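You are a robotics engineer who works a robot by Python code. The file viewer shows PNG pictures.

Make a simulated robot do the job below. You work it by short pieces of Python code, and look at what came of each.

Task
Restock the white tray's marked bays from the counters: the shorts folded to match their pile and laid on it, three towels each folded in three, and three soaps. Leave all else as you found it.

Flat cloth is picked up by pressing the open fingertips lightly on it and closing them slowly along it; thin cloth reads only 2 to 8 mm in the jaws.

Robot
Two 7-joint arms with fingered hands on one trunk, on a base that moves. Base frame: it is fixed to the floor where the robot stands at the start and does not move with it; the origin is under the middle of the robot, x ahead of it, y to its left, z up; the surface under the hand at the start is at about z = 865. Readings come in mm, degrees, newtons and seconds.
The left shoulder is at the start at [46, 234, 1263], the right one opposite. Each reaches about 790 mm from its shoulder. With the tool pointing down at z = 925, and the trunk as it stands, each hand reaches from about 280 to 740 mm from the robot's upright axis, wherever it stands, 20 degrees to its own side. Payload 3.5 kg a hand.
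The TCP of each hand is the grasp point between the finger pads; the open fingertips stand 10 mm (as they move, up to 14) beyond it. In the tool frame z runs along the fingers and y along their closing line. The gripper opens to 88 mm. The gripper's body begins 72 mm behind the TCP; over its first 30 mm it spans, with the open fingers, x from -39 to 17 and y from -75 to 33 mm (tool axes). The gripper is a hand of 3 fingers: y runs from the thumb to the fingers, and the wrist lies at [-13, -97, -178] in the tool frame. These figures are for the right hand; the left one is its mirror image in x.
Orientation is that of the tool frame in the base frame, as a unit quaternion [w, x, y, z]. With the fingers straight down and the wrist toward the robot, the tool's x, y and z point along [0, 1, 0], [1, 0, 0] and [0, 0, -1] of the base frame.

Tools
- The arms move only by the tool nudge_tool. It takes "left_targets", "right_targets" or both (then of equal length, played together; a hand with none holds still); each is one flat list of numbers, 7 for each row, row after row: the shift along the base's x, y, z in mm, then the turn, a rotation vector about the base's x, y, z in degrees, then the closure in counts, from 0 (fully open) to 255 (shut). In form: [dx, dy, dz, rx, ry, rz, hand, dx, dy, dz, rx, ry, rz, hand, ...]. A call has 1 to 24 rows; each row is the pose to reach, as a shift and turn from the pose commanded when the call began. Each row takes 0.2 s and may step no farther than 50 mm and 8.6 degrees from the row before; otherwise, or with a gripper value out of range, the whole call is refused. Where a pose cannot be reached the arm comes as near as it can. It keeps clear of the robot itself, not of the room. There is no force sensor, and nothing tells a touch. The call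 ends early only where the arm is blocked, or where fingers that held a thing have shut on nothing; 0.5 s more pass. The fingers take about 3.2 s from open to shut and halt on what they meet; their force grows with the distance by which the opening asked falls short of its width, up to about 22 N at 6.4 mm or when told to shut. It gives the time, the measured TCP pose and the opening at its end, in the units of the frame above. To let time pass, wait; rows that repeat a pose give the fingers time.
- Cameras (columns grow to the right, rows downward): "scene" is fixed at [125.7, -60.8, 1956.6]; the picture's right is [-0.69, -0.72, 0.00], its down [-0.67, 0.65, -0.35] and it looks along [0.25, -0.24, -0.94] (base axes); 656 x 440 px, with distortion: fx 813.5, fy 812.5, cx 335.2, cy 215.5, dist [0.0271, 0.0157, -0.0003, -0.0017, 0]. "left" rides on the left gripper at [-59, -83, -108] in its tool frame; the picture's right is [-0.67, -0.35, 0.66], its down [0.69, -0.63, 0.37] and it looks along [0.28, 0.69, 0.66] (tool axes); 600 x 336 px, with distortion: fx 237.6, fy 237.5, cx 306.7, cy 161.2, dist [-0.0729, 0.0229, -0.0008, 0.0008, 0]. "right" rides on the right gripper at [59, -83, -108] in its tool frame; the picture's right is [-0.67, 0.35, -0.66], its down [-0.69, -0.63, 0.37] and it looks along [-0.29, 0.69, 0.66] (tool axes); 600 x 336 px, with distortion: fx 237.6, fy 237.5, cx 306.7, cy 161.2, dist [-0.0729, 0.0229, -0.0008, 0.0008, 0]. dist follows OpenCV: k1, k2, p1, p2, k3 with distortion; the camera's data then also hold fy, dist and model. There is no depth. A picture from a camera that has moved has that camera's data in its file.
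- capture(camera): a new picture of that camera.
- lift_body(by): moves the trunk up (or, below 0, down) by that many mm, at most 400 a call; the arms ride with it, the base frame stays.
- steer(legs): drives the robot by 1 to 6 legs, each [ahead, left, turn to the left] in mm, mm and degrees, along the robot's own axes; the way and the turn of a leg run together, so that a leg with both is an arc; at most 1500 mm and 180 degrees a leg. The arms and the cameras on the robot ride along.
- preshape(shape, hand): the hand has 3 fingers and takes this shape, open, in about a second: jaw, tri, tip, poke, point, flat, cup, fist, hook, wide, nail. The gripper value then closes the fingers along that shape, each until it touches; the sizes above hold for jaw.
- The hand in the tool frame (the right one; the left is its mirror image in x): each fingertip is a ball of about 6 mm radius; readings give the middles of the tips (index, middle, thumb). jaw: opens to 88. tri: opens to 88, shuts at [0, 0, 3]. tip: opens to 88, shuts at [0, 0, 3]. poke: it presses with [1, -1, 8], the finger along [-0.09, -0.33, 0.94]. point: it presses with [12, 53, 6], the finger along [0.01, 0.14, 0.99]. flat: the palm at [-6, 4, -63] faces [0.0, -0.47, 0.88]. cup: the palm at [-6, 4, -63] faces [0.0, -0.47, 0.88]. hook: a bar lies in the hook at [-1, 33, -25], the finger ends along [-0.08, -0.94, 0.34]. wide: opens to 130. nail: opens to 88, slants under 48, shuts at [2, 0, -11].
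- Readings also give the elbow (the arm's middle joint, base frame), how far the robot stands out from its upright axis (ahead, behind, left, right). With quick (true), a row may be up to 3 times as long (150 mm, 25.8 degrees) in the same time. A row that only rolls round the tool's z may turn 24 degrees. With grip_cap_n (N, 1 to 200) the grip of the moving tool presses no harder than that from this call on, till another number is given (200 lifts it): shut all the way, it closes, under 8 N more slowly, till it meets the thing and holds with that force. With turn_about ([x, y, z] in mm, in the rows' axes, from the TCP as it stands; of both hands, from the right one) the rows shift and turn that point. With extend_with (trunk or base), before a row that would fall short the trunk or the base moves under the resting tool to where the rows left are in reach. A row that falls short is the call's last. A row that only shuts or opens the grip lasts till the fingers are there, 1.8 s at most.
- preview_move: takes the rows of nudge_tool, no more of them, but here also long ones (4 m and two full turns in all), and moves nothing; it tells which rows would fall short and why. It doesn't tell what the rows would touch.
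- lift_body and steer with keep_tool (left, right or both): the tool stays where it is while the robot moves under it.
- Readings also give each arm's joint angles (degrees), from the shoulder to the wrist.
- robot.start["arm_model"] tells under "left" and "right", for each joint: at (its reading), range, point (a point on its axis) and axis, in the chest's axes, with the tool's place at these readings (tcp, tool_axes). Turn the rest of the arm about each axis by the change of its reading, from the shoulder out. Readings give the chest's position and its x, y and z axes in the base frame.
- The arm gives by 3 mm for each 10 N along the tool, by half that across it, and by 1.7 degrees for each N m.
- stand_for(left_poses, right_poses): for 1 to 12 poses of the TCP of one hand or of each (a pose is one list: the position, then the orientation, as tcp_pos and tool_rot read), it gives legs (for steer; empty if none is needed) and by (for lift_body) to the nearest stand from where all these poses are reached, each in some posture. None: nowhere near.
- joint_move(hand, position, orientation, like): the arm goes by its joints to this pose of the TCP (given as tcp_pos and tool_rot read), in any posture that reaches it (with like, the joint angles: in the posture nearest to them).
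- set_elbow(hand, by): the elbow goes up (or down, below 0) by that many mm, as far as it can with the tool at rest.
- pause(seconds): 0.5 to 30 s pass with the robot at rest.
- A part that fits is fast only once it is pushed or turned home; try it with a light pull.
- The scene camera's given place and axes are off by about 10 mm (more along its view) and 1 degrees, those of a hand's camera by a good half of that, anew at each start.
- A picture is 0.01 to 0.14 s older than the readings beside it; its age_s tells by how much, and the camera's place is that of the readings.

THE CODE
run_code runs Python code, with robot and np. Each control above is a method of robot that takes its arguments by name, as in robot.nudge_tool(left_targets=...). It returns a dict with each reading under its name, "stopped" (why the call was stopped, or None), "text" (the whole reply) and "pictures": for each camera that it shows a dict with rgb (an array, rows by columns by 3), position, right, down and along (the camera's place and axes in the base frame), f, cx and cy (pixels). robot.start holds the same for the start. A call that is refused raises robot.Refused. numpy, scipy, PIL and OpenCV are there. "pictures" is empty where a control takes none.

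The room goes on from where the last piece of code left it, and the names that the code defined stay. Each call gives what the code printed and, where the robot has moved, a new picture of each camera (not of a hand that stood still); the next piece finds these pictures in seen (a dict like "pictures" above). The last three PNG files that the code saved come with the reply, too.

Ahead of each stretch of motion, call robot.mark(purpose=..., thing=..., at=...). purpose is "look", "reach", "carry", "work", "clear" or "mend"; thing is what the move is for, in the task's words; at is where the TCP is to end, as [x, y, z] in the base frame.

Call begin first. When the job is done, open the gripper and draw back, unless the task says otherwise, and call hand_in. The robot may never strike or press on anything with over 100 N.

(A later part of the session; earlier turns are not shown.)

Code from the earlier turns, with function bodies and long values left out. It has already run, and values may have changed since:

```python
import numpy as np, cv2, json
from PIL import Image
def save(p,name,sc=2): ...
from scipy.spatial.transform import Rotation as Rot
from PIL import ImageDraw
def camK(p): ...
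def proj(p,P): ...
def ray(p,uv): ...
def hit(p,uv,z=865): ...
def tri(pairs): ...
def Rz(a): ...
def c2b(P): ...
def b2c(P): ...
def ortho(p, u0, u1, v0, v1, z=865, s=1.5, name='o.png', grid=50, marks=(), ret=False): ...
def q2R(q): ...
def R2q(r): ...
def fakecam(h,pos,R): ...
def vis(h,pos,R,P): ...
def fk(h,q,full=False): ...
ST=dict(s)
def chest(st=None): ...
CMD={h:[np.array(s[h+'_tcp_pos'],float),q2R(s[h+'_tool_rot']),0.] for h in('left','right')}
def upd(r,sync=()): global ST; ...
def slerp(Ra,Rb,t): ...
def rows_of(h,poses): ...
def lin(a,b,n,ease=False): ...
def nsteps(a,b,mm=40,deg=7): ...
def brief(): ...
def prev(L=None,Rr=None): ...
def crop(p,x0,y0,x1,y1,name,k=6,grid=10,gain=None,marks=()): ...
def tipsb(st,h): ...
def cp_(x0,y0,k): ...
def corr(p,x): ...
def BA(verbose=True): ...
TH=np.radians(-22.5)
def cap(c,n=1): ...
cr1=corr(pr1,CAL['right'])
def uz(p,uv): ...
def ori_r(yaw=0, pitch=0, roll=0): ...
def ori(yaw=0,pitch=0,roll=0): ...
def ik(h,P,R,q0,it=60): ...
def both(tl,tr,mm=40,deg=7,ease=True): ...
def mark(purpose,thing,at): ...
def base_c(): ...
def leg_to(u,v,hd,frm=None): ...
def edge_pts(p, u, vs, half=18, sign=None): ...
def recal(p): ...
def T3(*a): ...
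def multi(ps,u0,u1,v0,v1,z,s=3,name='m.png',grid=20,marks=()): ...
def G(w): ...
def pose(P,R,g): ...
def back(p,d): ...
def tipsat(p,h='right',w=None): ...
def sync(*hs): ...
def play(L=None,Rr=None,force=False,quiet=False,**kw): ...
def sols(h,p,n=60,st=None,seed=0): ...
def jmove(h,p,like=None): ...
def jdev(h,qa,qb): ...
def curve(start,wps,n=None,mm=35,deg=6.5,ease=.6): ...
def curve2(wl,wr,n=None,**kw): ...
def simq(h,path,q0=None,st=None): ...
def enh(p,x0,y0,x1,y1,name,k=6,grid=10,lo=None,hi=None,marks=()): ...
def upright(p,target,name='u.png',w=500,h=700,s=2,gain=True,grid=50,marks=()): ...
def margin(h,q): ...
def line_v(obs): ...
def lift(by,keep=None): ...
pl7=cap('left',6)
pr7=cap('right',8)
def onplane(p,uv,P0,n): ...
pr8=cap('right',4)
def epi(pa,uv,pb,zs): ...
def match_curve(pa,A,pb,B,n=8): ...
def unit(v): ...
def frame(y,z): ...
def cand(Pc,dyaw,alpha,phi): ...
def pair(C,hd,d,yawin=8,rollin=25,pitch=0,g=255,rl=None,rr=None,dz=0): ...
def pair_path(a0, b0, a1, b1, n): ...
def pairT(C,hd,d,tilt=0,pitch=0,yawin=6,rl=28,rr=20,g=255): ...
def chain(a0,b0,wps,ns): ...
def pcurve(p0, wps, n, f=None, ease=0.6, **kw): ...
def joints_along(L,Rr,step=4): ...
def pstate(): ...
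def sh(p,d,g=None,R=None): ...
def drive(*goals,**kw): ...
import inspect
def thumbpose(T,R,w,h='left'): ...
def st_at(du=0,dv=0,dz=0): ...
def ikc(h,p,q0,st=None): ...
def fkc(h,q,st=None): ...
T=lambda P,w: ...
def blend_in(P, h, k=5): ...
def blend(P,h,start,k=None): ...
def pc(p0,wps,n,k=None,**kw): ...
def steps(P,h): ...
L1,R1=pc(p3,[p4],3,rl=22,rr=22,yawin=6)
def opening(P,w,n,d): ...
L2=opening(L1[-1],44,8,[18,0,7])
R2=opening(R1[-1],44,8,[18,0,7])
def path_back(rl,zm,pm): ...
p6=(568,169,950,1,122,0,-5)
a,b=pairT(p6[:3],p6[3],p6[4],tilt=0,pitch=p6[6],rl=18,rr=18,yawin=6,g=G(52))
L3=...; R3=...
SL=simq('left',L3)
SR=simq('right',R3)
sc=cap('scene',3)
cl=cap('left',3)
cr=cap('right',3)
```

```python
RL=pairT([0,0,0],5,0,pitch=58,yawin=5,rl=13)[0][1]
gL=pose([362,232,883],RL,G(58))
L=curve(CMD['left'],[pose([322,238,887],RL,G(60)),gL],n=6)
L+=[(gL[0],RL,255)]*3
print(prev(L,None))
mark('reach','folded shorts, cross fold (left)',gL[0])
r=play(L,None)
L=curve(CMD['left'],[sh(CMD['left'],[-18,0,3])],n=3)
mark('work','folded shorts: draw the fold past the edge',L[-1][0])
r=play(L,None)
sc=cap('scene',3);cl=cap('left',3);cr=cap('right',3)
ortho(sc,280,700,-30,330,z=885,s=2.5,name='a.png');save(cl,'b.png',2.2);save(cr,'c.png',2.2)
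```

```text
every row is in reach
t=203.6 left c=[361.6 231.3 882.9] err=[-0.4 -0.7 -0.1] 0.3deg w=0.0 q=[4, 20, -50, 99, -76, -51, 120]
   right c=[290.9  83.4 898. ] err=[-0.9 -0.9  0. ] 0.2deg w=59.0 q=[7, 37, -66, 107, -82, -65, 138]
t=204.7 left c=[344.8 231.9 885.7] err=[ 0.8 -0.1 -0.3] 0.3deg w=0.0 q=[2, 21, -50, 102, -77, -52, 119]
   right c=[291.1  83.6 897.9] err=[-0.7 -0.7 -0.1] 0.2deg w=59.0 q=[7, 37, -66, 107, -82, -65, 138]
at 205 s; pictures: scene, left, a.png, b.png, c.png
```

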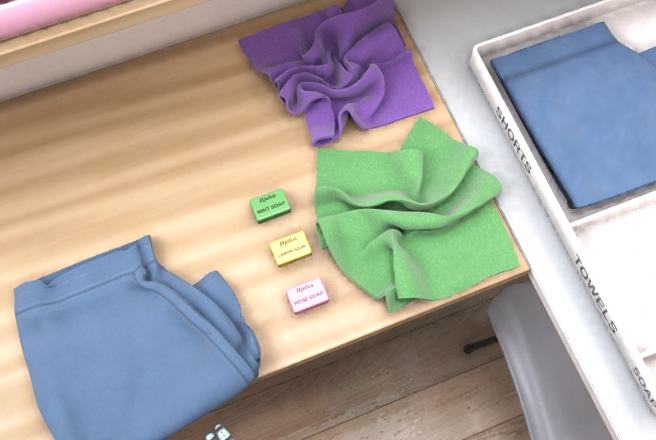

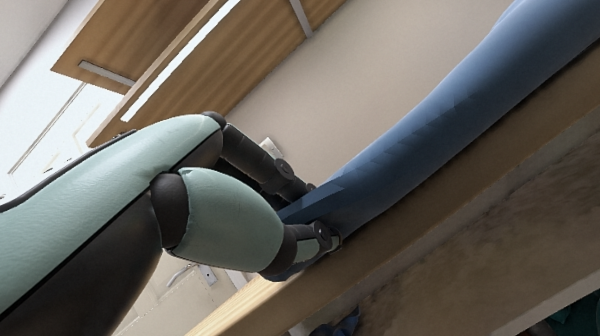

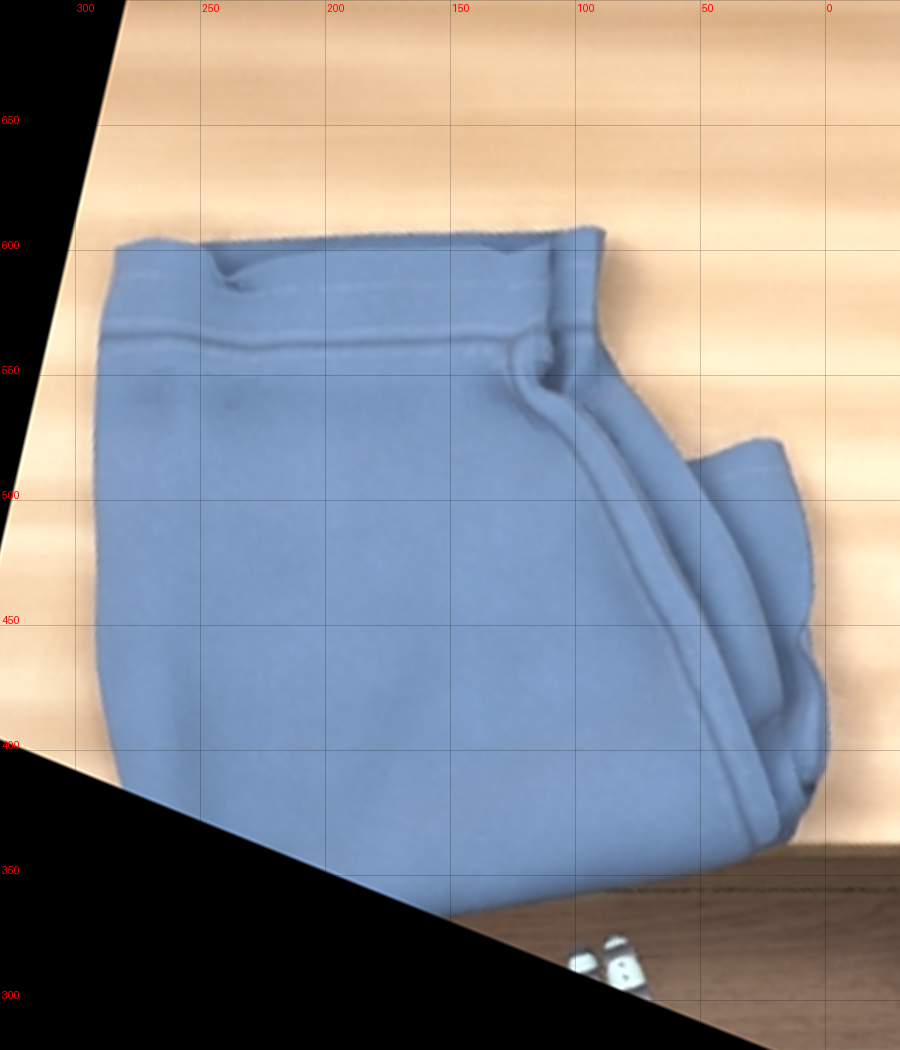

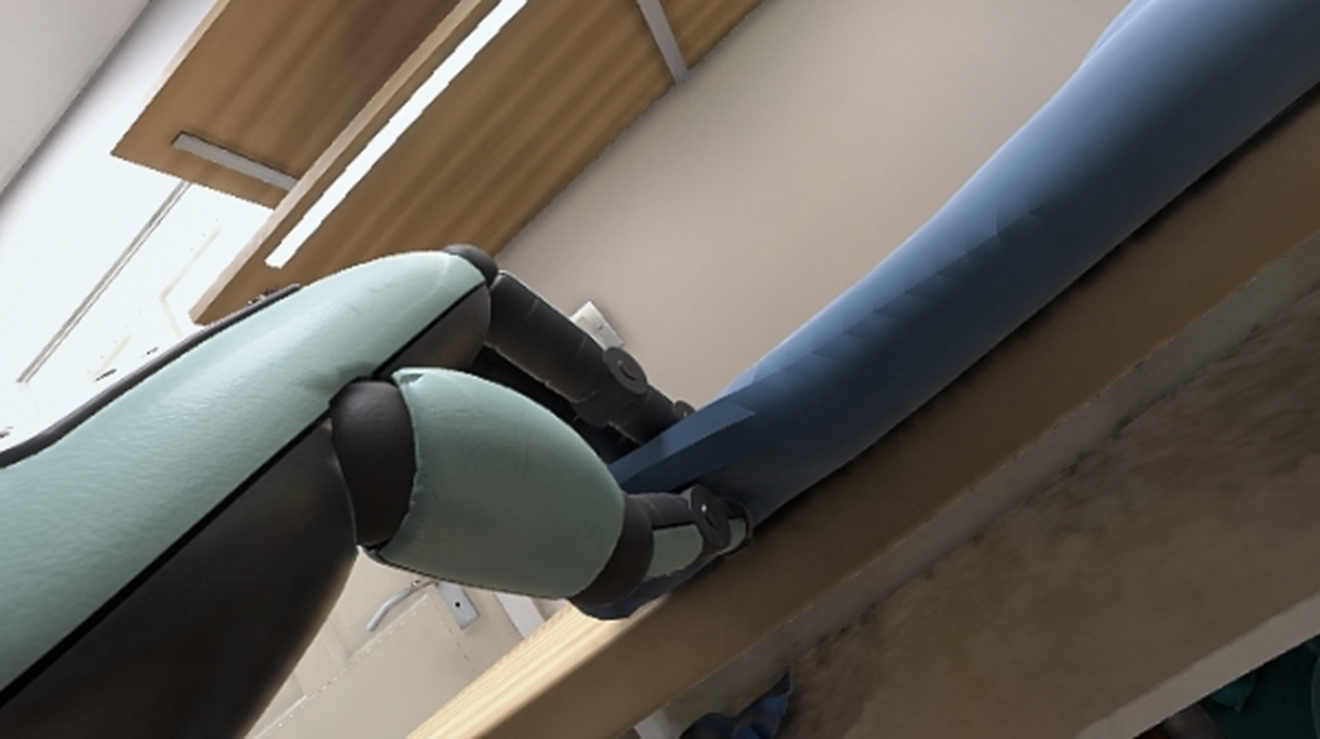

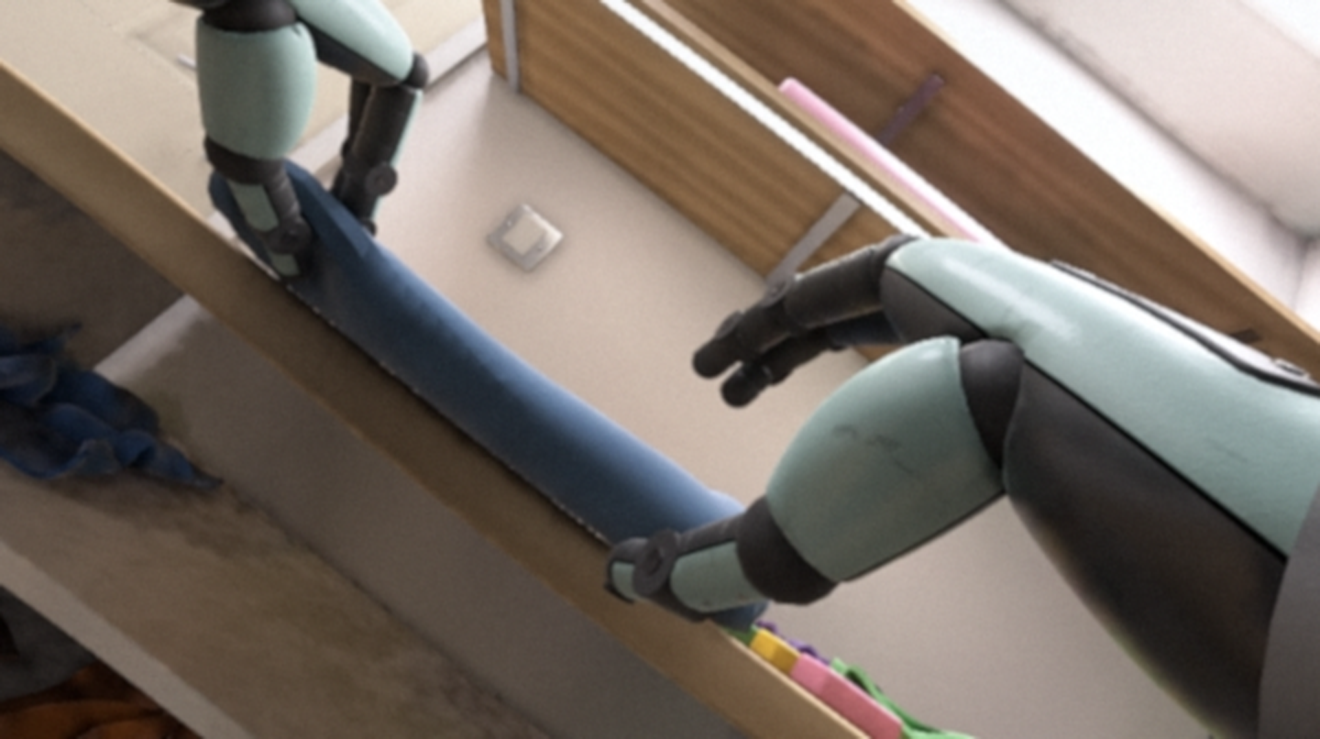

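```python
RR=pairT([0,0,0],7,0,pitch=70,yawin=4,rr=13)[1][1]
gR=pose([360,84,883],RR,G(60))
Rr=curve(CMD['right'],[pose([325,82,886],RR,G(60)),gR],n=6)
Rr+=[(gR[0],RR,255)]*3
mark('reach','folded shorts, cross fold (right)',gR[0])
r=play(None,Rr)
sc=cap('scene',3);cl=cap('left',3);cr=cap('right',3)
ortho(sc,280,700,-30,330,z=885,s=2.5,name='a.png');save(cr,'c.png',2.2)
print(pstate())
ortho(cr1,60,760,-1000,-380,z=888,s=1.6,name='b.png')
```

```text
t=210.1 left c=[344.8 231.9 885.8] err=[ 0.8 -0.1 -0.2] 0.3deg w=0.0 q=[2, 21, -50, 102, -77, -52, 119]
   right c=[359.4  83.4 883. ] err=[-0.6 -0.6  0. ] 0.4deg w=0.0 q=[16, 33, -64, 92, -87, -64, 151]
(array([352. , 158. , 884.5]), np.float64(148.89257872708095))
at 210 s; pictures: scene, right, a.png, c.png, b.png
```

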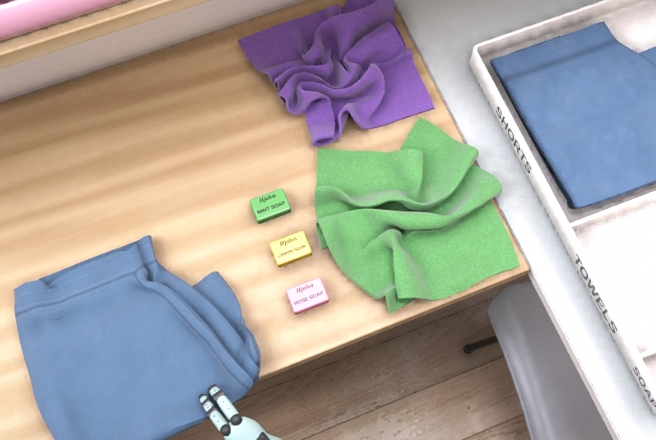

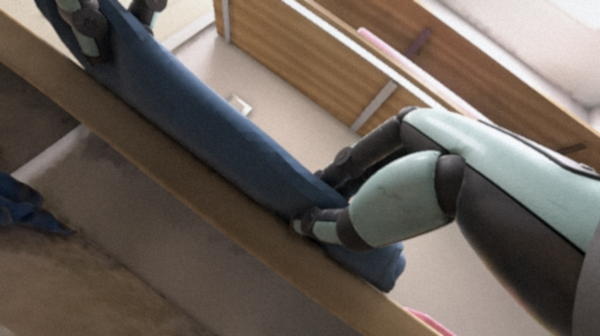

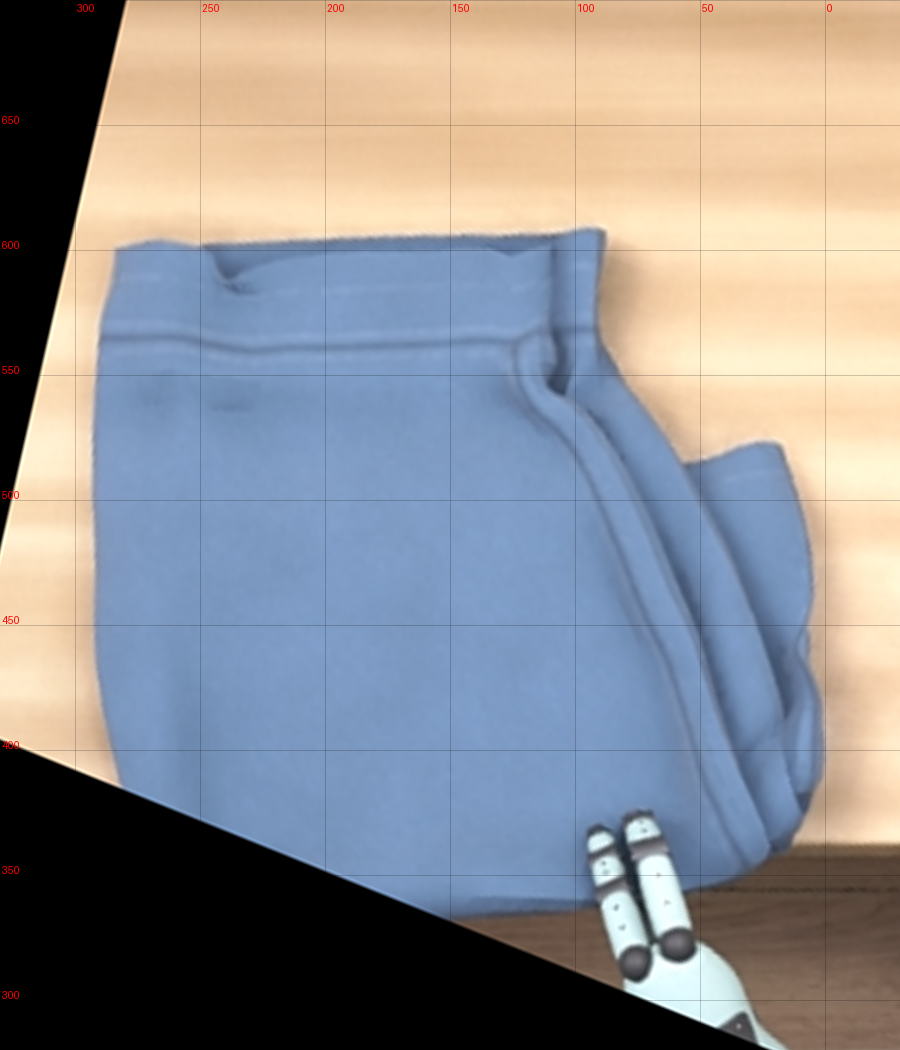

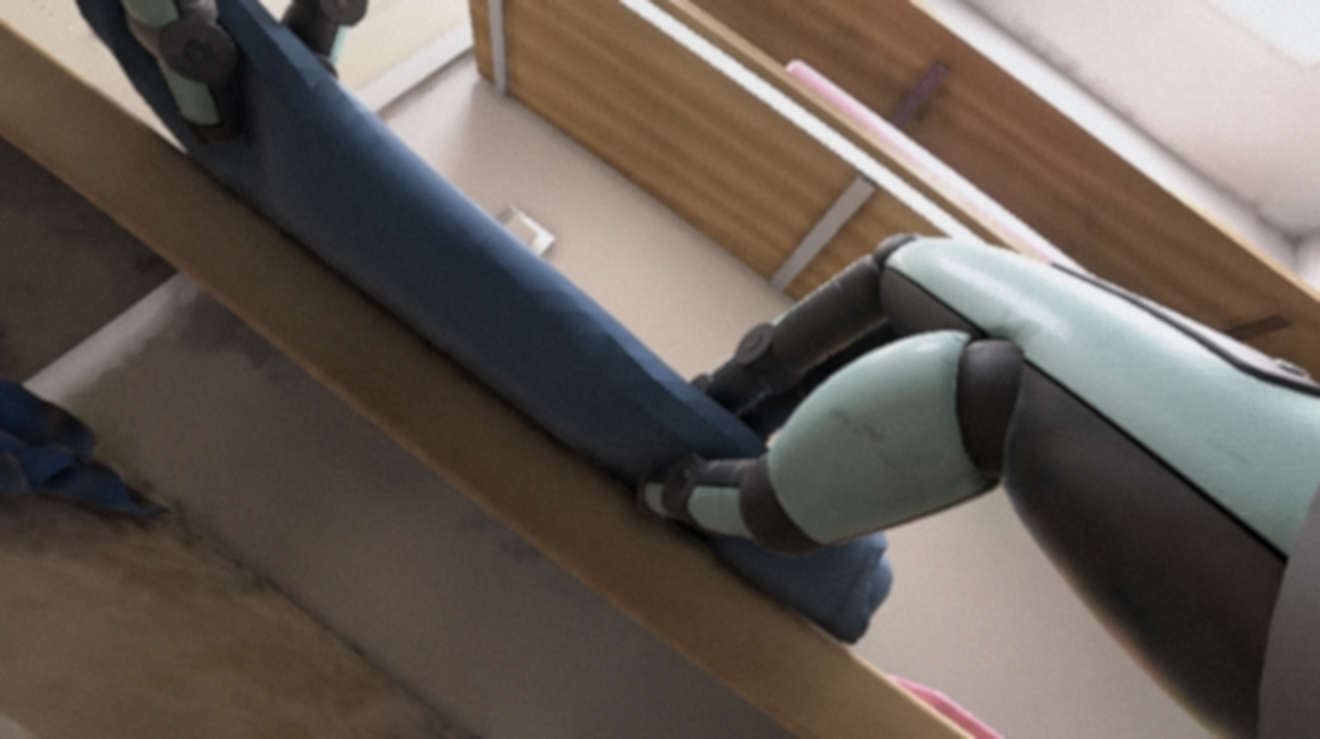

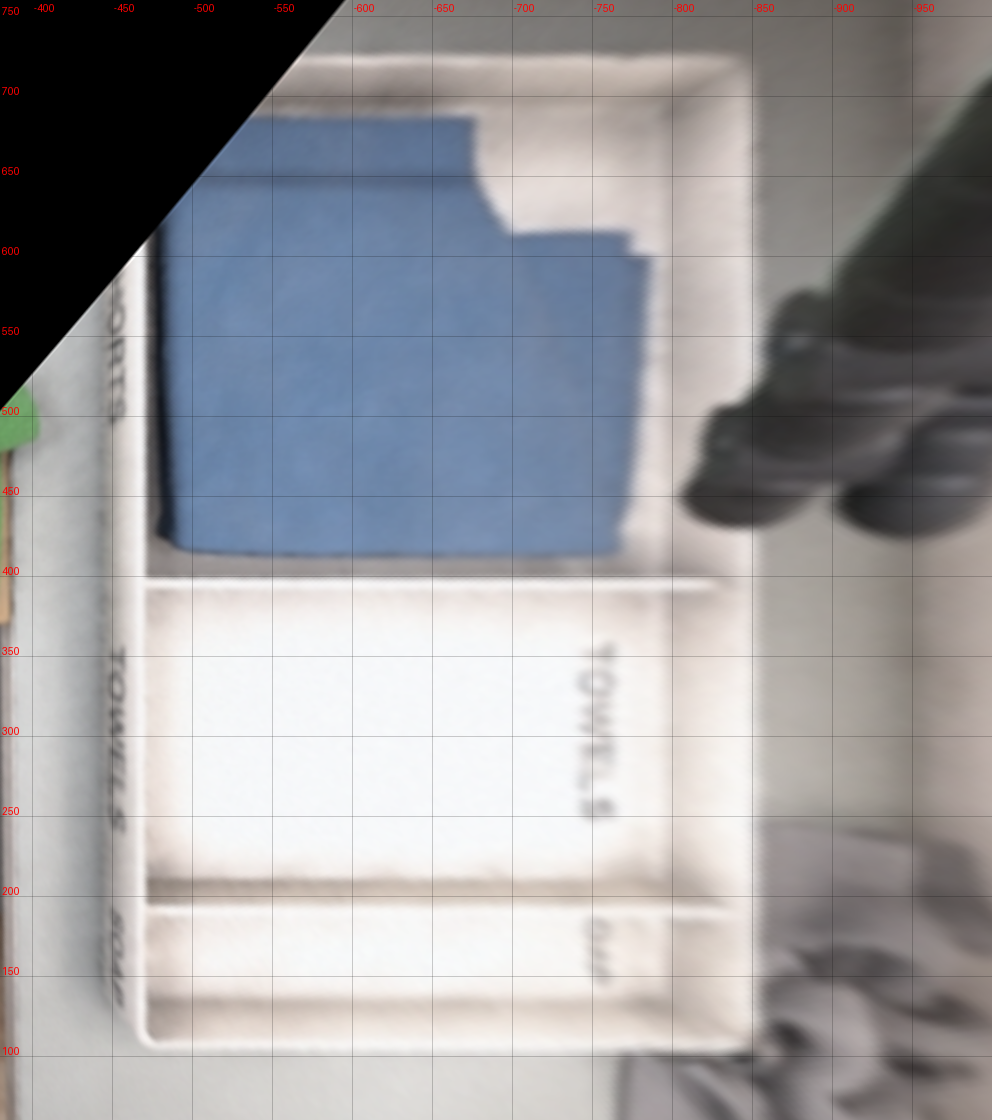

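```python
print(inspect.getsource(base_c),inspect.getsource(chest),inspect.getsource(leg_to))
print(base_c(),b2c(ST['chest position']),ST['chest axes'],ST['stands out'])
def Tst(S):
    # rigid motion (base frame) that takes the present stand to stand S=(u,v,hd)
    b=base_c();Rm=Rot.from_euler('z',S[2]-b[2],degrees=True);p0=c2b([b[0],b[1],0]);p1=c2b([S[0],S[1],0]);return Rm,p0,p1
def as_now(S,p):
    Rm,p0,p1=Tst(S);return (p0+Rm.inv().apply(p[0]-p1),Rm.inv()*p[1],p[2])
def st_S(S,dz=0,fw=0,bow=0):
    Rm,p0,p1=Tst(S);st=dict(ST)
    st['chest position']=p1+Rm.apply(np.array(ST['chest position'])-p0)+c2b([fw*np.cos(np.radians(S[2])),fw*np.sin(np.radians(S[2])),dz])
    ax=Rm.apply(np.array(ST['chest axes']));ax=Rot.from_rotvec(ax[1]*np.radians(bow)).apply(ax);st['chest axes']=ax;return st
def sf(S,L,Rr):
    f=lambda P:[[float(x) for x in np.r_[as_now(S,p)[0],R2q(as_now(S,p)[1])]] for p in P]
    a={}
    if L:a['left_poses']=f(L)
    if Rr:a['right_poses']=f(Rr)
    return robot.stand_for(**a)['text'].replace('\n',' ')
def two(C,hd,d,pitch,yl,yr,rl,rr,g=255,tilt=0):
    M=Rot.from_matrix(Rz(TH+np.radians(hd)))*Rot.from_euler('x',-tilt,degrees=True);Cb=c2b(C);e=M.apply([0,d/2,0])
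    return (Cb+e,ori(hd+yl,pitch,rl),g),(Cb-e,ori(hd+yr,pitch,rr),g)
for S in [(110,-135,-30),(110,-135,-38),(150,-170,-33)]:
  for yl,yr,rl,rr in [(-5,5,-13,13),(-25,-15,-15,0),(-35,-25,-10,0)]:
    ps=[two((660,-617,1160),4,149,50,yl,yr,rl,rr),two((560,-617,1030),4,149,45,yl,yr,rl,rr),two((438,-617,912),4,149,35,yl,yr,rl,rr)]
    print(S,yl,yr,sf(S,[p[0] for p in ps],[p[1] for p in ps])[:220])
```

```text
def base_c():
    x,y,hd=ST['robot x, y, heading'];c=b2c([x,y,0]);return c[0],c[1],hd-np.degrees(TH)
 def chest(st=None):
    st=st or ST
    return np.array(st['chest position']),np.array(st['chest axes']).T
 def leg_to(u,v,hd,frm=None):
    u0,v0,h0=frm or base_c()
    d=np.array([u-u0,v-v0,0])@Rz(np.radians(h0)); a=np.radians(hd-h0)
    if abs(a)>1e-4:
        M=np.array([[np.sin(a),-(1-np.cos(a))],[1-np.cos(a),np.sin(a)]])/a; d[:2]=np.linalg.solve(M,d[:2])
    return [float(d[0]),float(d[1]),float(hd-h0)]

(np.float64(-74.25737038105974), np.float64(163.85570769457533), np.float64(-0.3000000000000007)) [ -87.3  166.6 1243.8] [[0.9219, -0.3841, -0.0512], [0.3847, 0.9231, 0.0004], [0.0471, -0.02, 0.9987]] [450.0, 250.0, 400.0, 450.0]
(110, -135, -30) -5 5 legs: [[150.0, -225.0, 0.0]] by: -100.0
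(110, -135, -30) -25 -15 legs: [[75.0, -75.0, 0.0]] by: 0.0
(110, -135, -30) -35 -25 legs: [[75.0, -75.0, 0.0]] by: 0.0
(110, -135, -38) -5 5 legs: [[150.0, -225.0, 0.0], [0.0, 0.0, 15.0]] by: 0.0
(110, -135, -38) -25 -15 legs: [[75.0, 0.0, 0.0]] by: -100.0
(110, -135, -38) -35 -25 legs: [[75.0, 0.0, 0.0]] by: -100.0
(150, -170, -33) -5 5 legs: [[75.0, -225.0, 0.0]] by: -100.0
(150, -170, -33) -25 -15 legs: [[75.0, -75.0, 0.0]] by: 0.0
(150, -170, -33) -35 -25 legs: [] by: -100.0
at 210 s; pictures: scene
```

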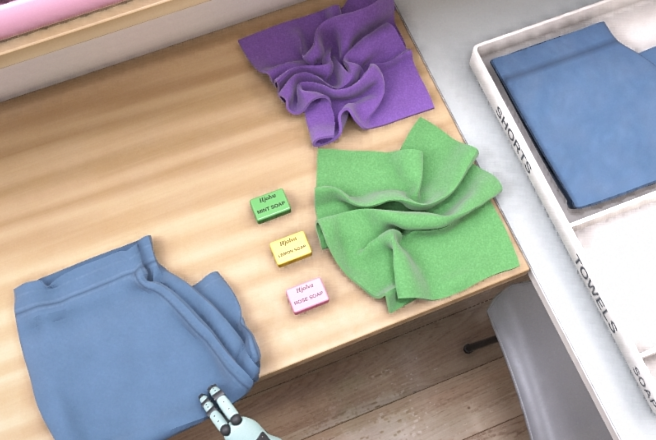

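```python
p0=(352,158,884.5,6,148.9,0,64)
p7=(470,158,1205,3,149,0,30)
L,Rr=pc(p0,[(360,158,925,5,149,0,56),(410,158,1030,4,149,0,40),(455,158,1130,3,149,0,32),p7],22,k=10,rl=13,rr=13,yawin=5)
print(prev(L,Rr),steps(L,'left'),steps(Rr,'right'));joints_along(L,Rr,11)
mark('carry','folded shorts',(L[-1][0]+Rr[-1][0])/2)
r=play(L,Rr)
sc=cap('scene',3);cl=cap('left',3);cr=cap('right',3)
save(sc,'a.png',2);save(cl,'b.png',2.2);save(cr,'c.png',2.2)
```

```text
every row is in reach (np.float64(20.9), np.float64(2.2)) (np.float64(20.8), np.float64(3.6))
l 10 [ 20  17 -33 124   2 -76  67] 0 tcp [ 410.  232. 1040.] elb [ 70. 473. 970.] wr [ 230.  282. 1114.]
l 21 [  50    5  -10  116   38 -114   64] 0 tcp [ 466.  232. 1205.] elb [ 200.  390. 1058.] wr [ 301.  286. 1306.]
r 10 [ 34  43 -47 125  10 -69  90] 0 tcp [ 420.   84. 1040.] elb [ 125. -244. 1059.] wr [ 244.   11. 1115.]
r 21 [ 62  45 -36 116  56 -89  86] 0 tcp [ 474.   84. 1205.] elb [ 217. -221. 1174.] wr [ 314.   16. 1304.]
t=215.8 left c=[ 465.9  232.  1205.1] err=[-0.2 -0.4  0.1] 0.3deg w=0.0 q=[52, 13, -15, 118, 44, -114, 73]
   right c=[ 473.5   83.1 1204.7] err=[-0.4 -0.5 -0.3] 0.2deg w=0.0 q=[63, 46, -37, 118, 57, -90, 87]
at 216 s; pictures: scene, right, left, a.png, b.png, c.png
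```

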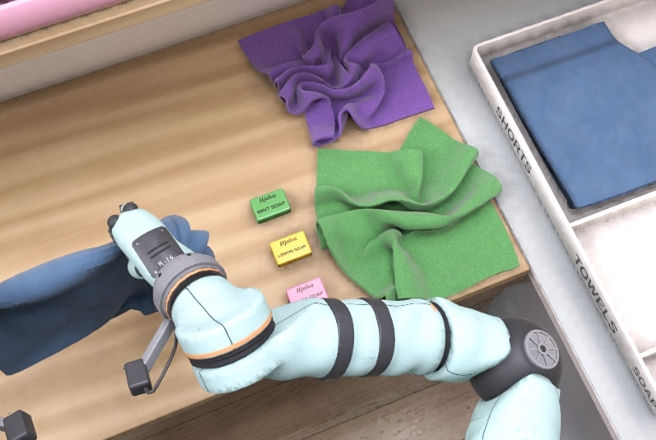

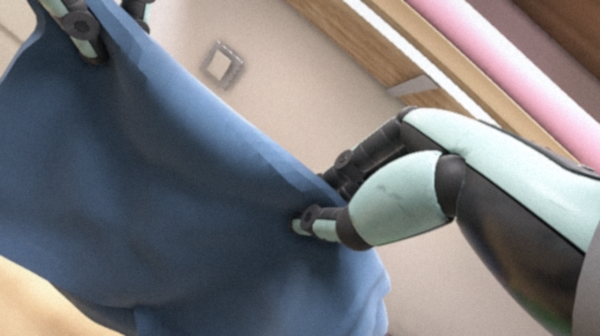

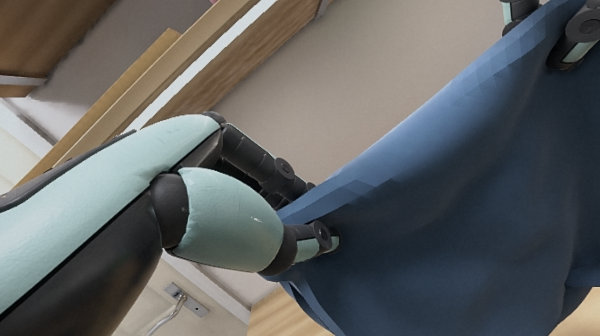

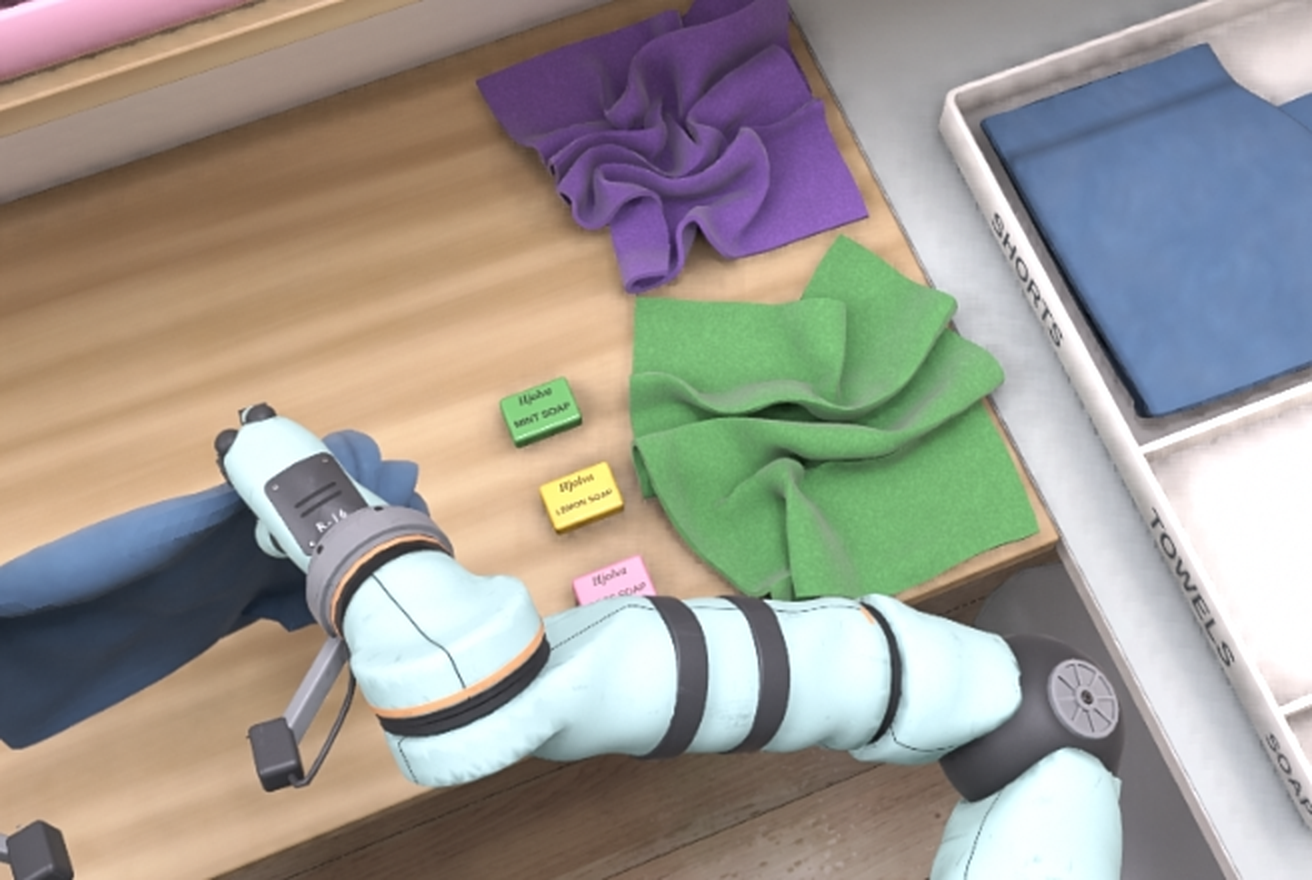

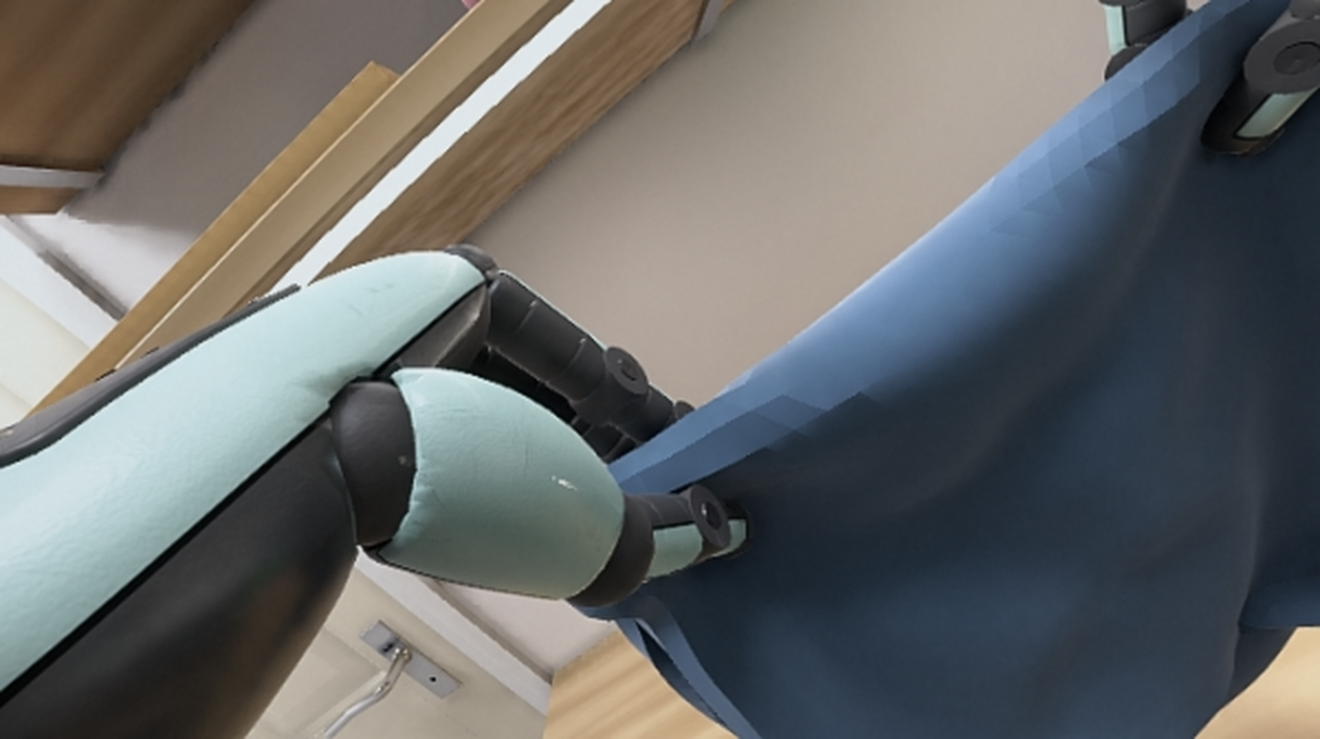

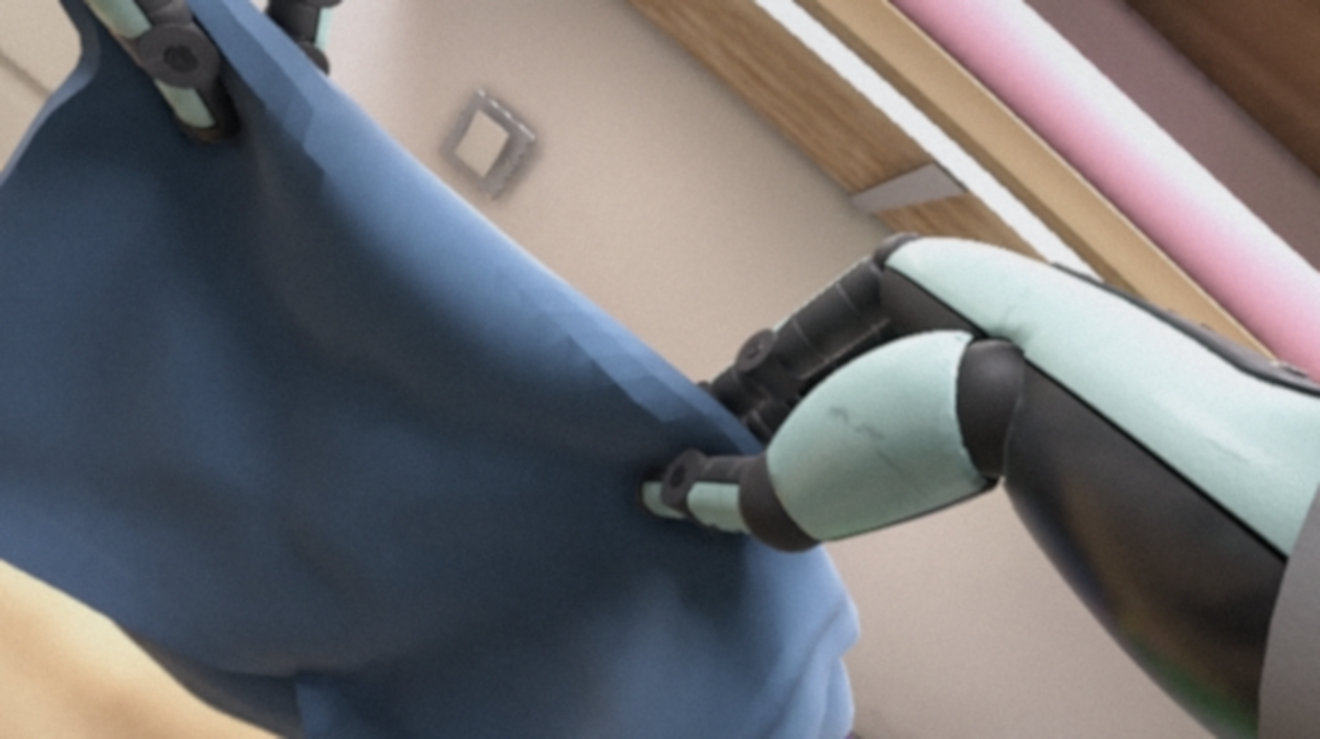

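```python
sc=cap('scene',5);cl=cap('left',5);cr=cap('right',5)
enh(cr,0,150,400,336,'a.png',k=3,lo=25,hi=120)
enh(cl,400,150,600,336,'b.png',k=5,lo=15,hi=90)
enh(sc,0,200,230,390,'c.png',k=5,lo=20,hi=130)
print(T3((cr,(135,308)),(cl,(565,285))),T3((cr,(135,308)),(sc,(128,309))))
```

```text
(array([ 470.8,  129.9, 1035.5]), array([0.9, 0.9])) (array([ 455.8,  124.5, 1058.1]), array([3.2, 3.2]))
at 217 s; pictures: a.png, b.png, c.png
```

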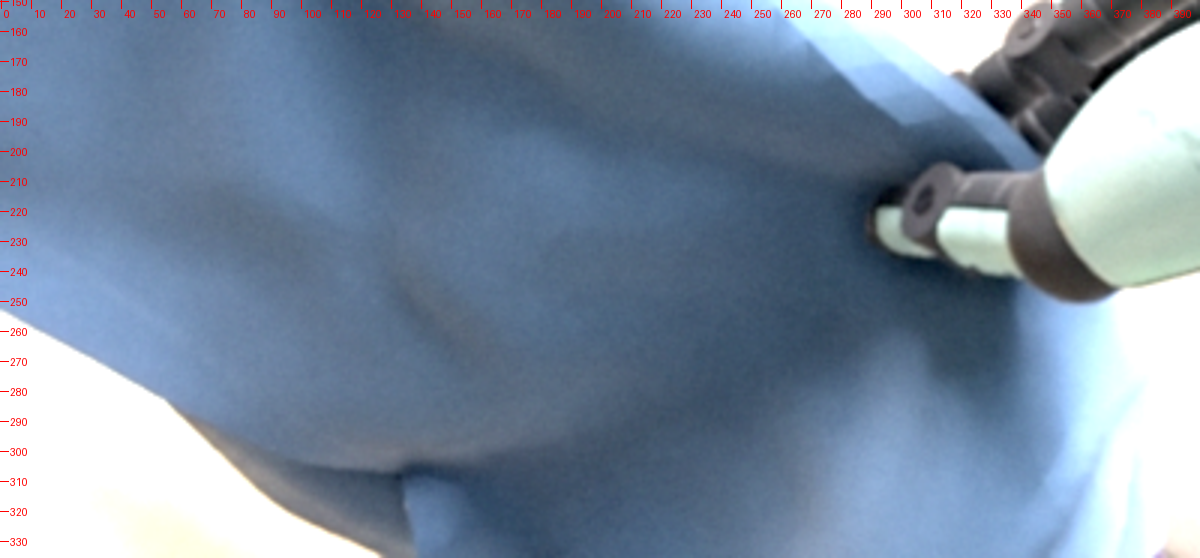

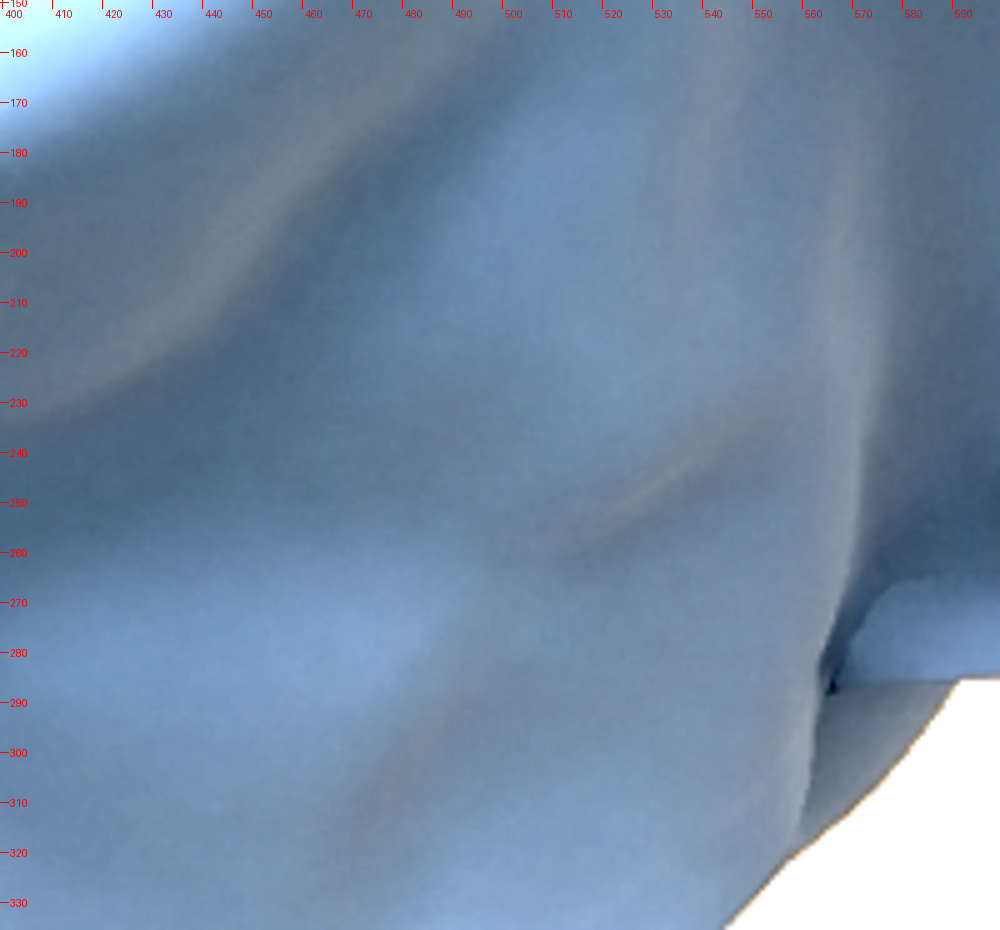

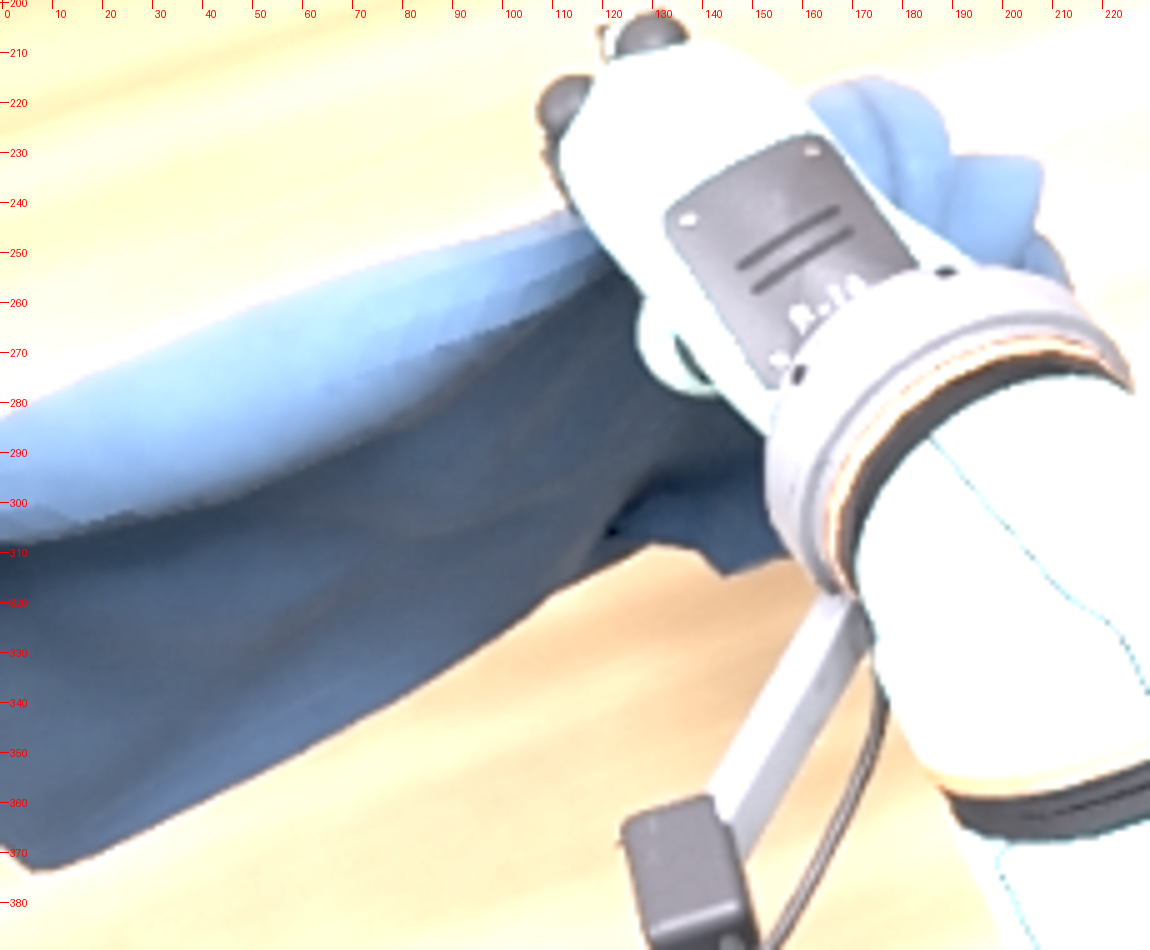

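```python
pics={}
def walk(nm,o,d=0):
    if isinstance(o,dict):
        if 'rgb' in o and 'position' in o: pics[nm]=o;return
        if d<2:
            for k,v in list(o.items()):
                if isinstance(k,str) and k not in('raw','st'): walk(nm+'.'+k,v,d+1)
for k,v in list(globals().items()):
    if not k.startswith('__') and k!='pics': walk(k,v)
L_=[(k,p) for k,p in pics.items() if p['rgb'].shape[0]==336]
print(len(L_),[k for k,p in L_])
W=4;H=(len(L_)+W-1)//W
im=Image.new('RGB',(W*400,H*224))
for i,(k,p) in enumerate(L_):
    t=Image.fromarray(p['rgb']).resize((400,224));ImageDraw.Draw(t).text((3,3),k,fill=(255,0,0));im.paste(t,((i%W)*400,(i//W)*224))
im.save('a.png')
```

```text
44 ['seen.right', 'seen.left', 's.pictures.right', 's.pictures.left', 'p', 'ST.pictures.right', 'ST.pictures.left', 'pr1', 'ST1.pictures.right', 'ST1.pictures.left', 'pl0', 'pr0', 'cl0', 'cr1', 'cr0', 'pl2', 'pr2', 'pr3', 'pl3', 'pr4', 'pl4', 'pl5', 'pr5', 'pl6', 'pl7', 'pr7', 'pl8', 'pr8', 'pl9', 'pr9', 'pl10', 'pr10', 'pl11', 'pr11', 'pl12', 'pr12', 'pl13', 'pr13', 'pl', 'pr', 'cl', 'cr', 'st.pictures.right', 'st.pictures.left']
at 217 s; pictures: none, as the robot has not moved
```

```python
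im.resize((1200,int(im.height*.75))).save('sheet.png');print(im.size)
```

```text
(1600, 2464)
at 217 s; pictures: sheet.png
```

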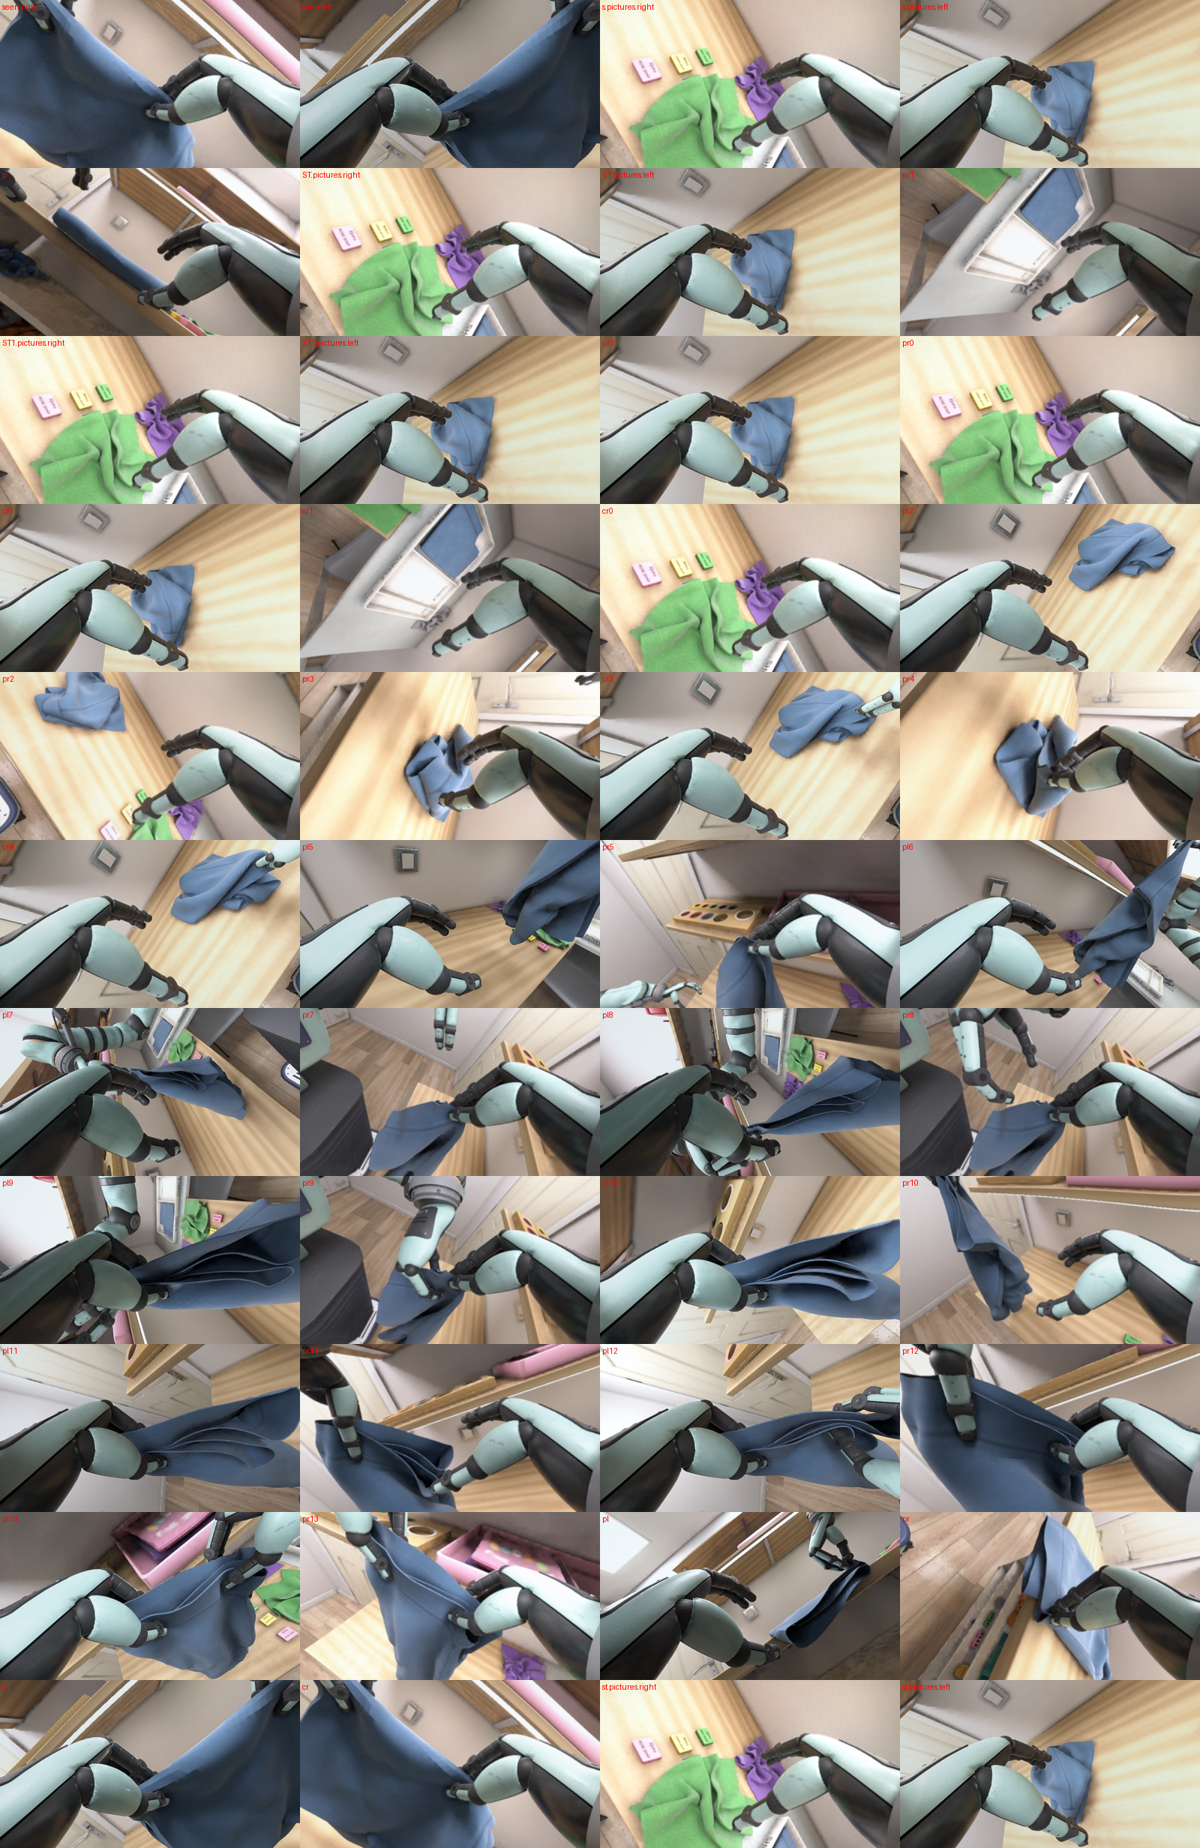

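```python
for k in ['pr7','pr8','pr9','pl7','pr2','pl2','pr']:
    p=pics[k];st=p.get('st')
    if st is not None:
        x,y,hd=st['robot x, y, heading'];print(k,np.round(b2c(p['position'])),np.round(b2c([x,y,0])),hd+22.5,np.round(b2c(st['chest position'])))
    else: print(k,np.round(b2c(p['position'])),'no st')
crop(pr7,0,0,300,336,'a1.png',k=3,grid=20)
crop(pl7,380,0,600,260,'a2.png',k=4,grid=20)
crop(pr8,0,0,300,336,'a3.png',k=3,grid=20)
```

```text
pr7 [ 384.  188. 1505.] [ 72. 272.   0.] 0.10000000000000142 [  45.  272. 1346.]
pr8 [ 384.  187. 1505.] [ 72. 272.   0.] 0.10000000000000142 [  45.  271. 1346.]
pr9 [ 384.  187. 1504.] [ 72. 272.   0.] 0.10000000000000142 [  45.  272. 1345.]
pl7 [ 294.  448. 1475.] [ 72. 272.   0.] 0.10000000000000142 [  45.  272. 1346.]
pr2 [ 358.   51. 1233.] [ 72. 272.   0.] 0.0 [  55.  268. 1243.]
pl2 [ 376.  491. 1231.] [ 72. 272.   0.] 0.0 [  55.  268. 1243.]
pr [274.  20. 964.] [-74. 164.   0.] -0.3000000000000007 [ -87.  167. 1244.]
at 217 s; pictures: a1.png, a2.png, a3.png
```

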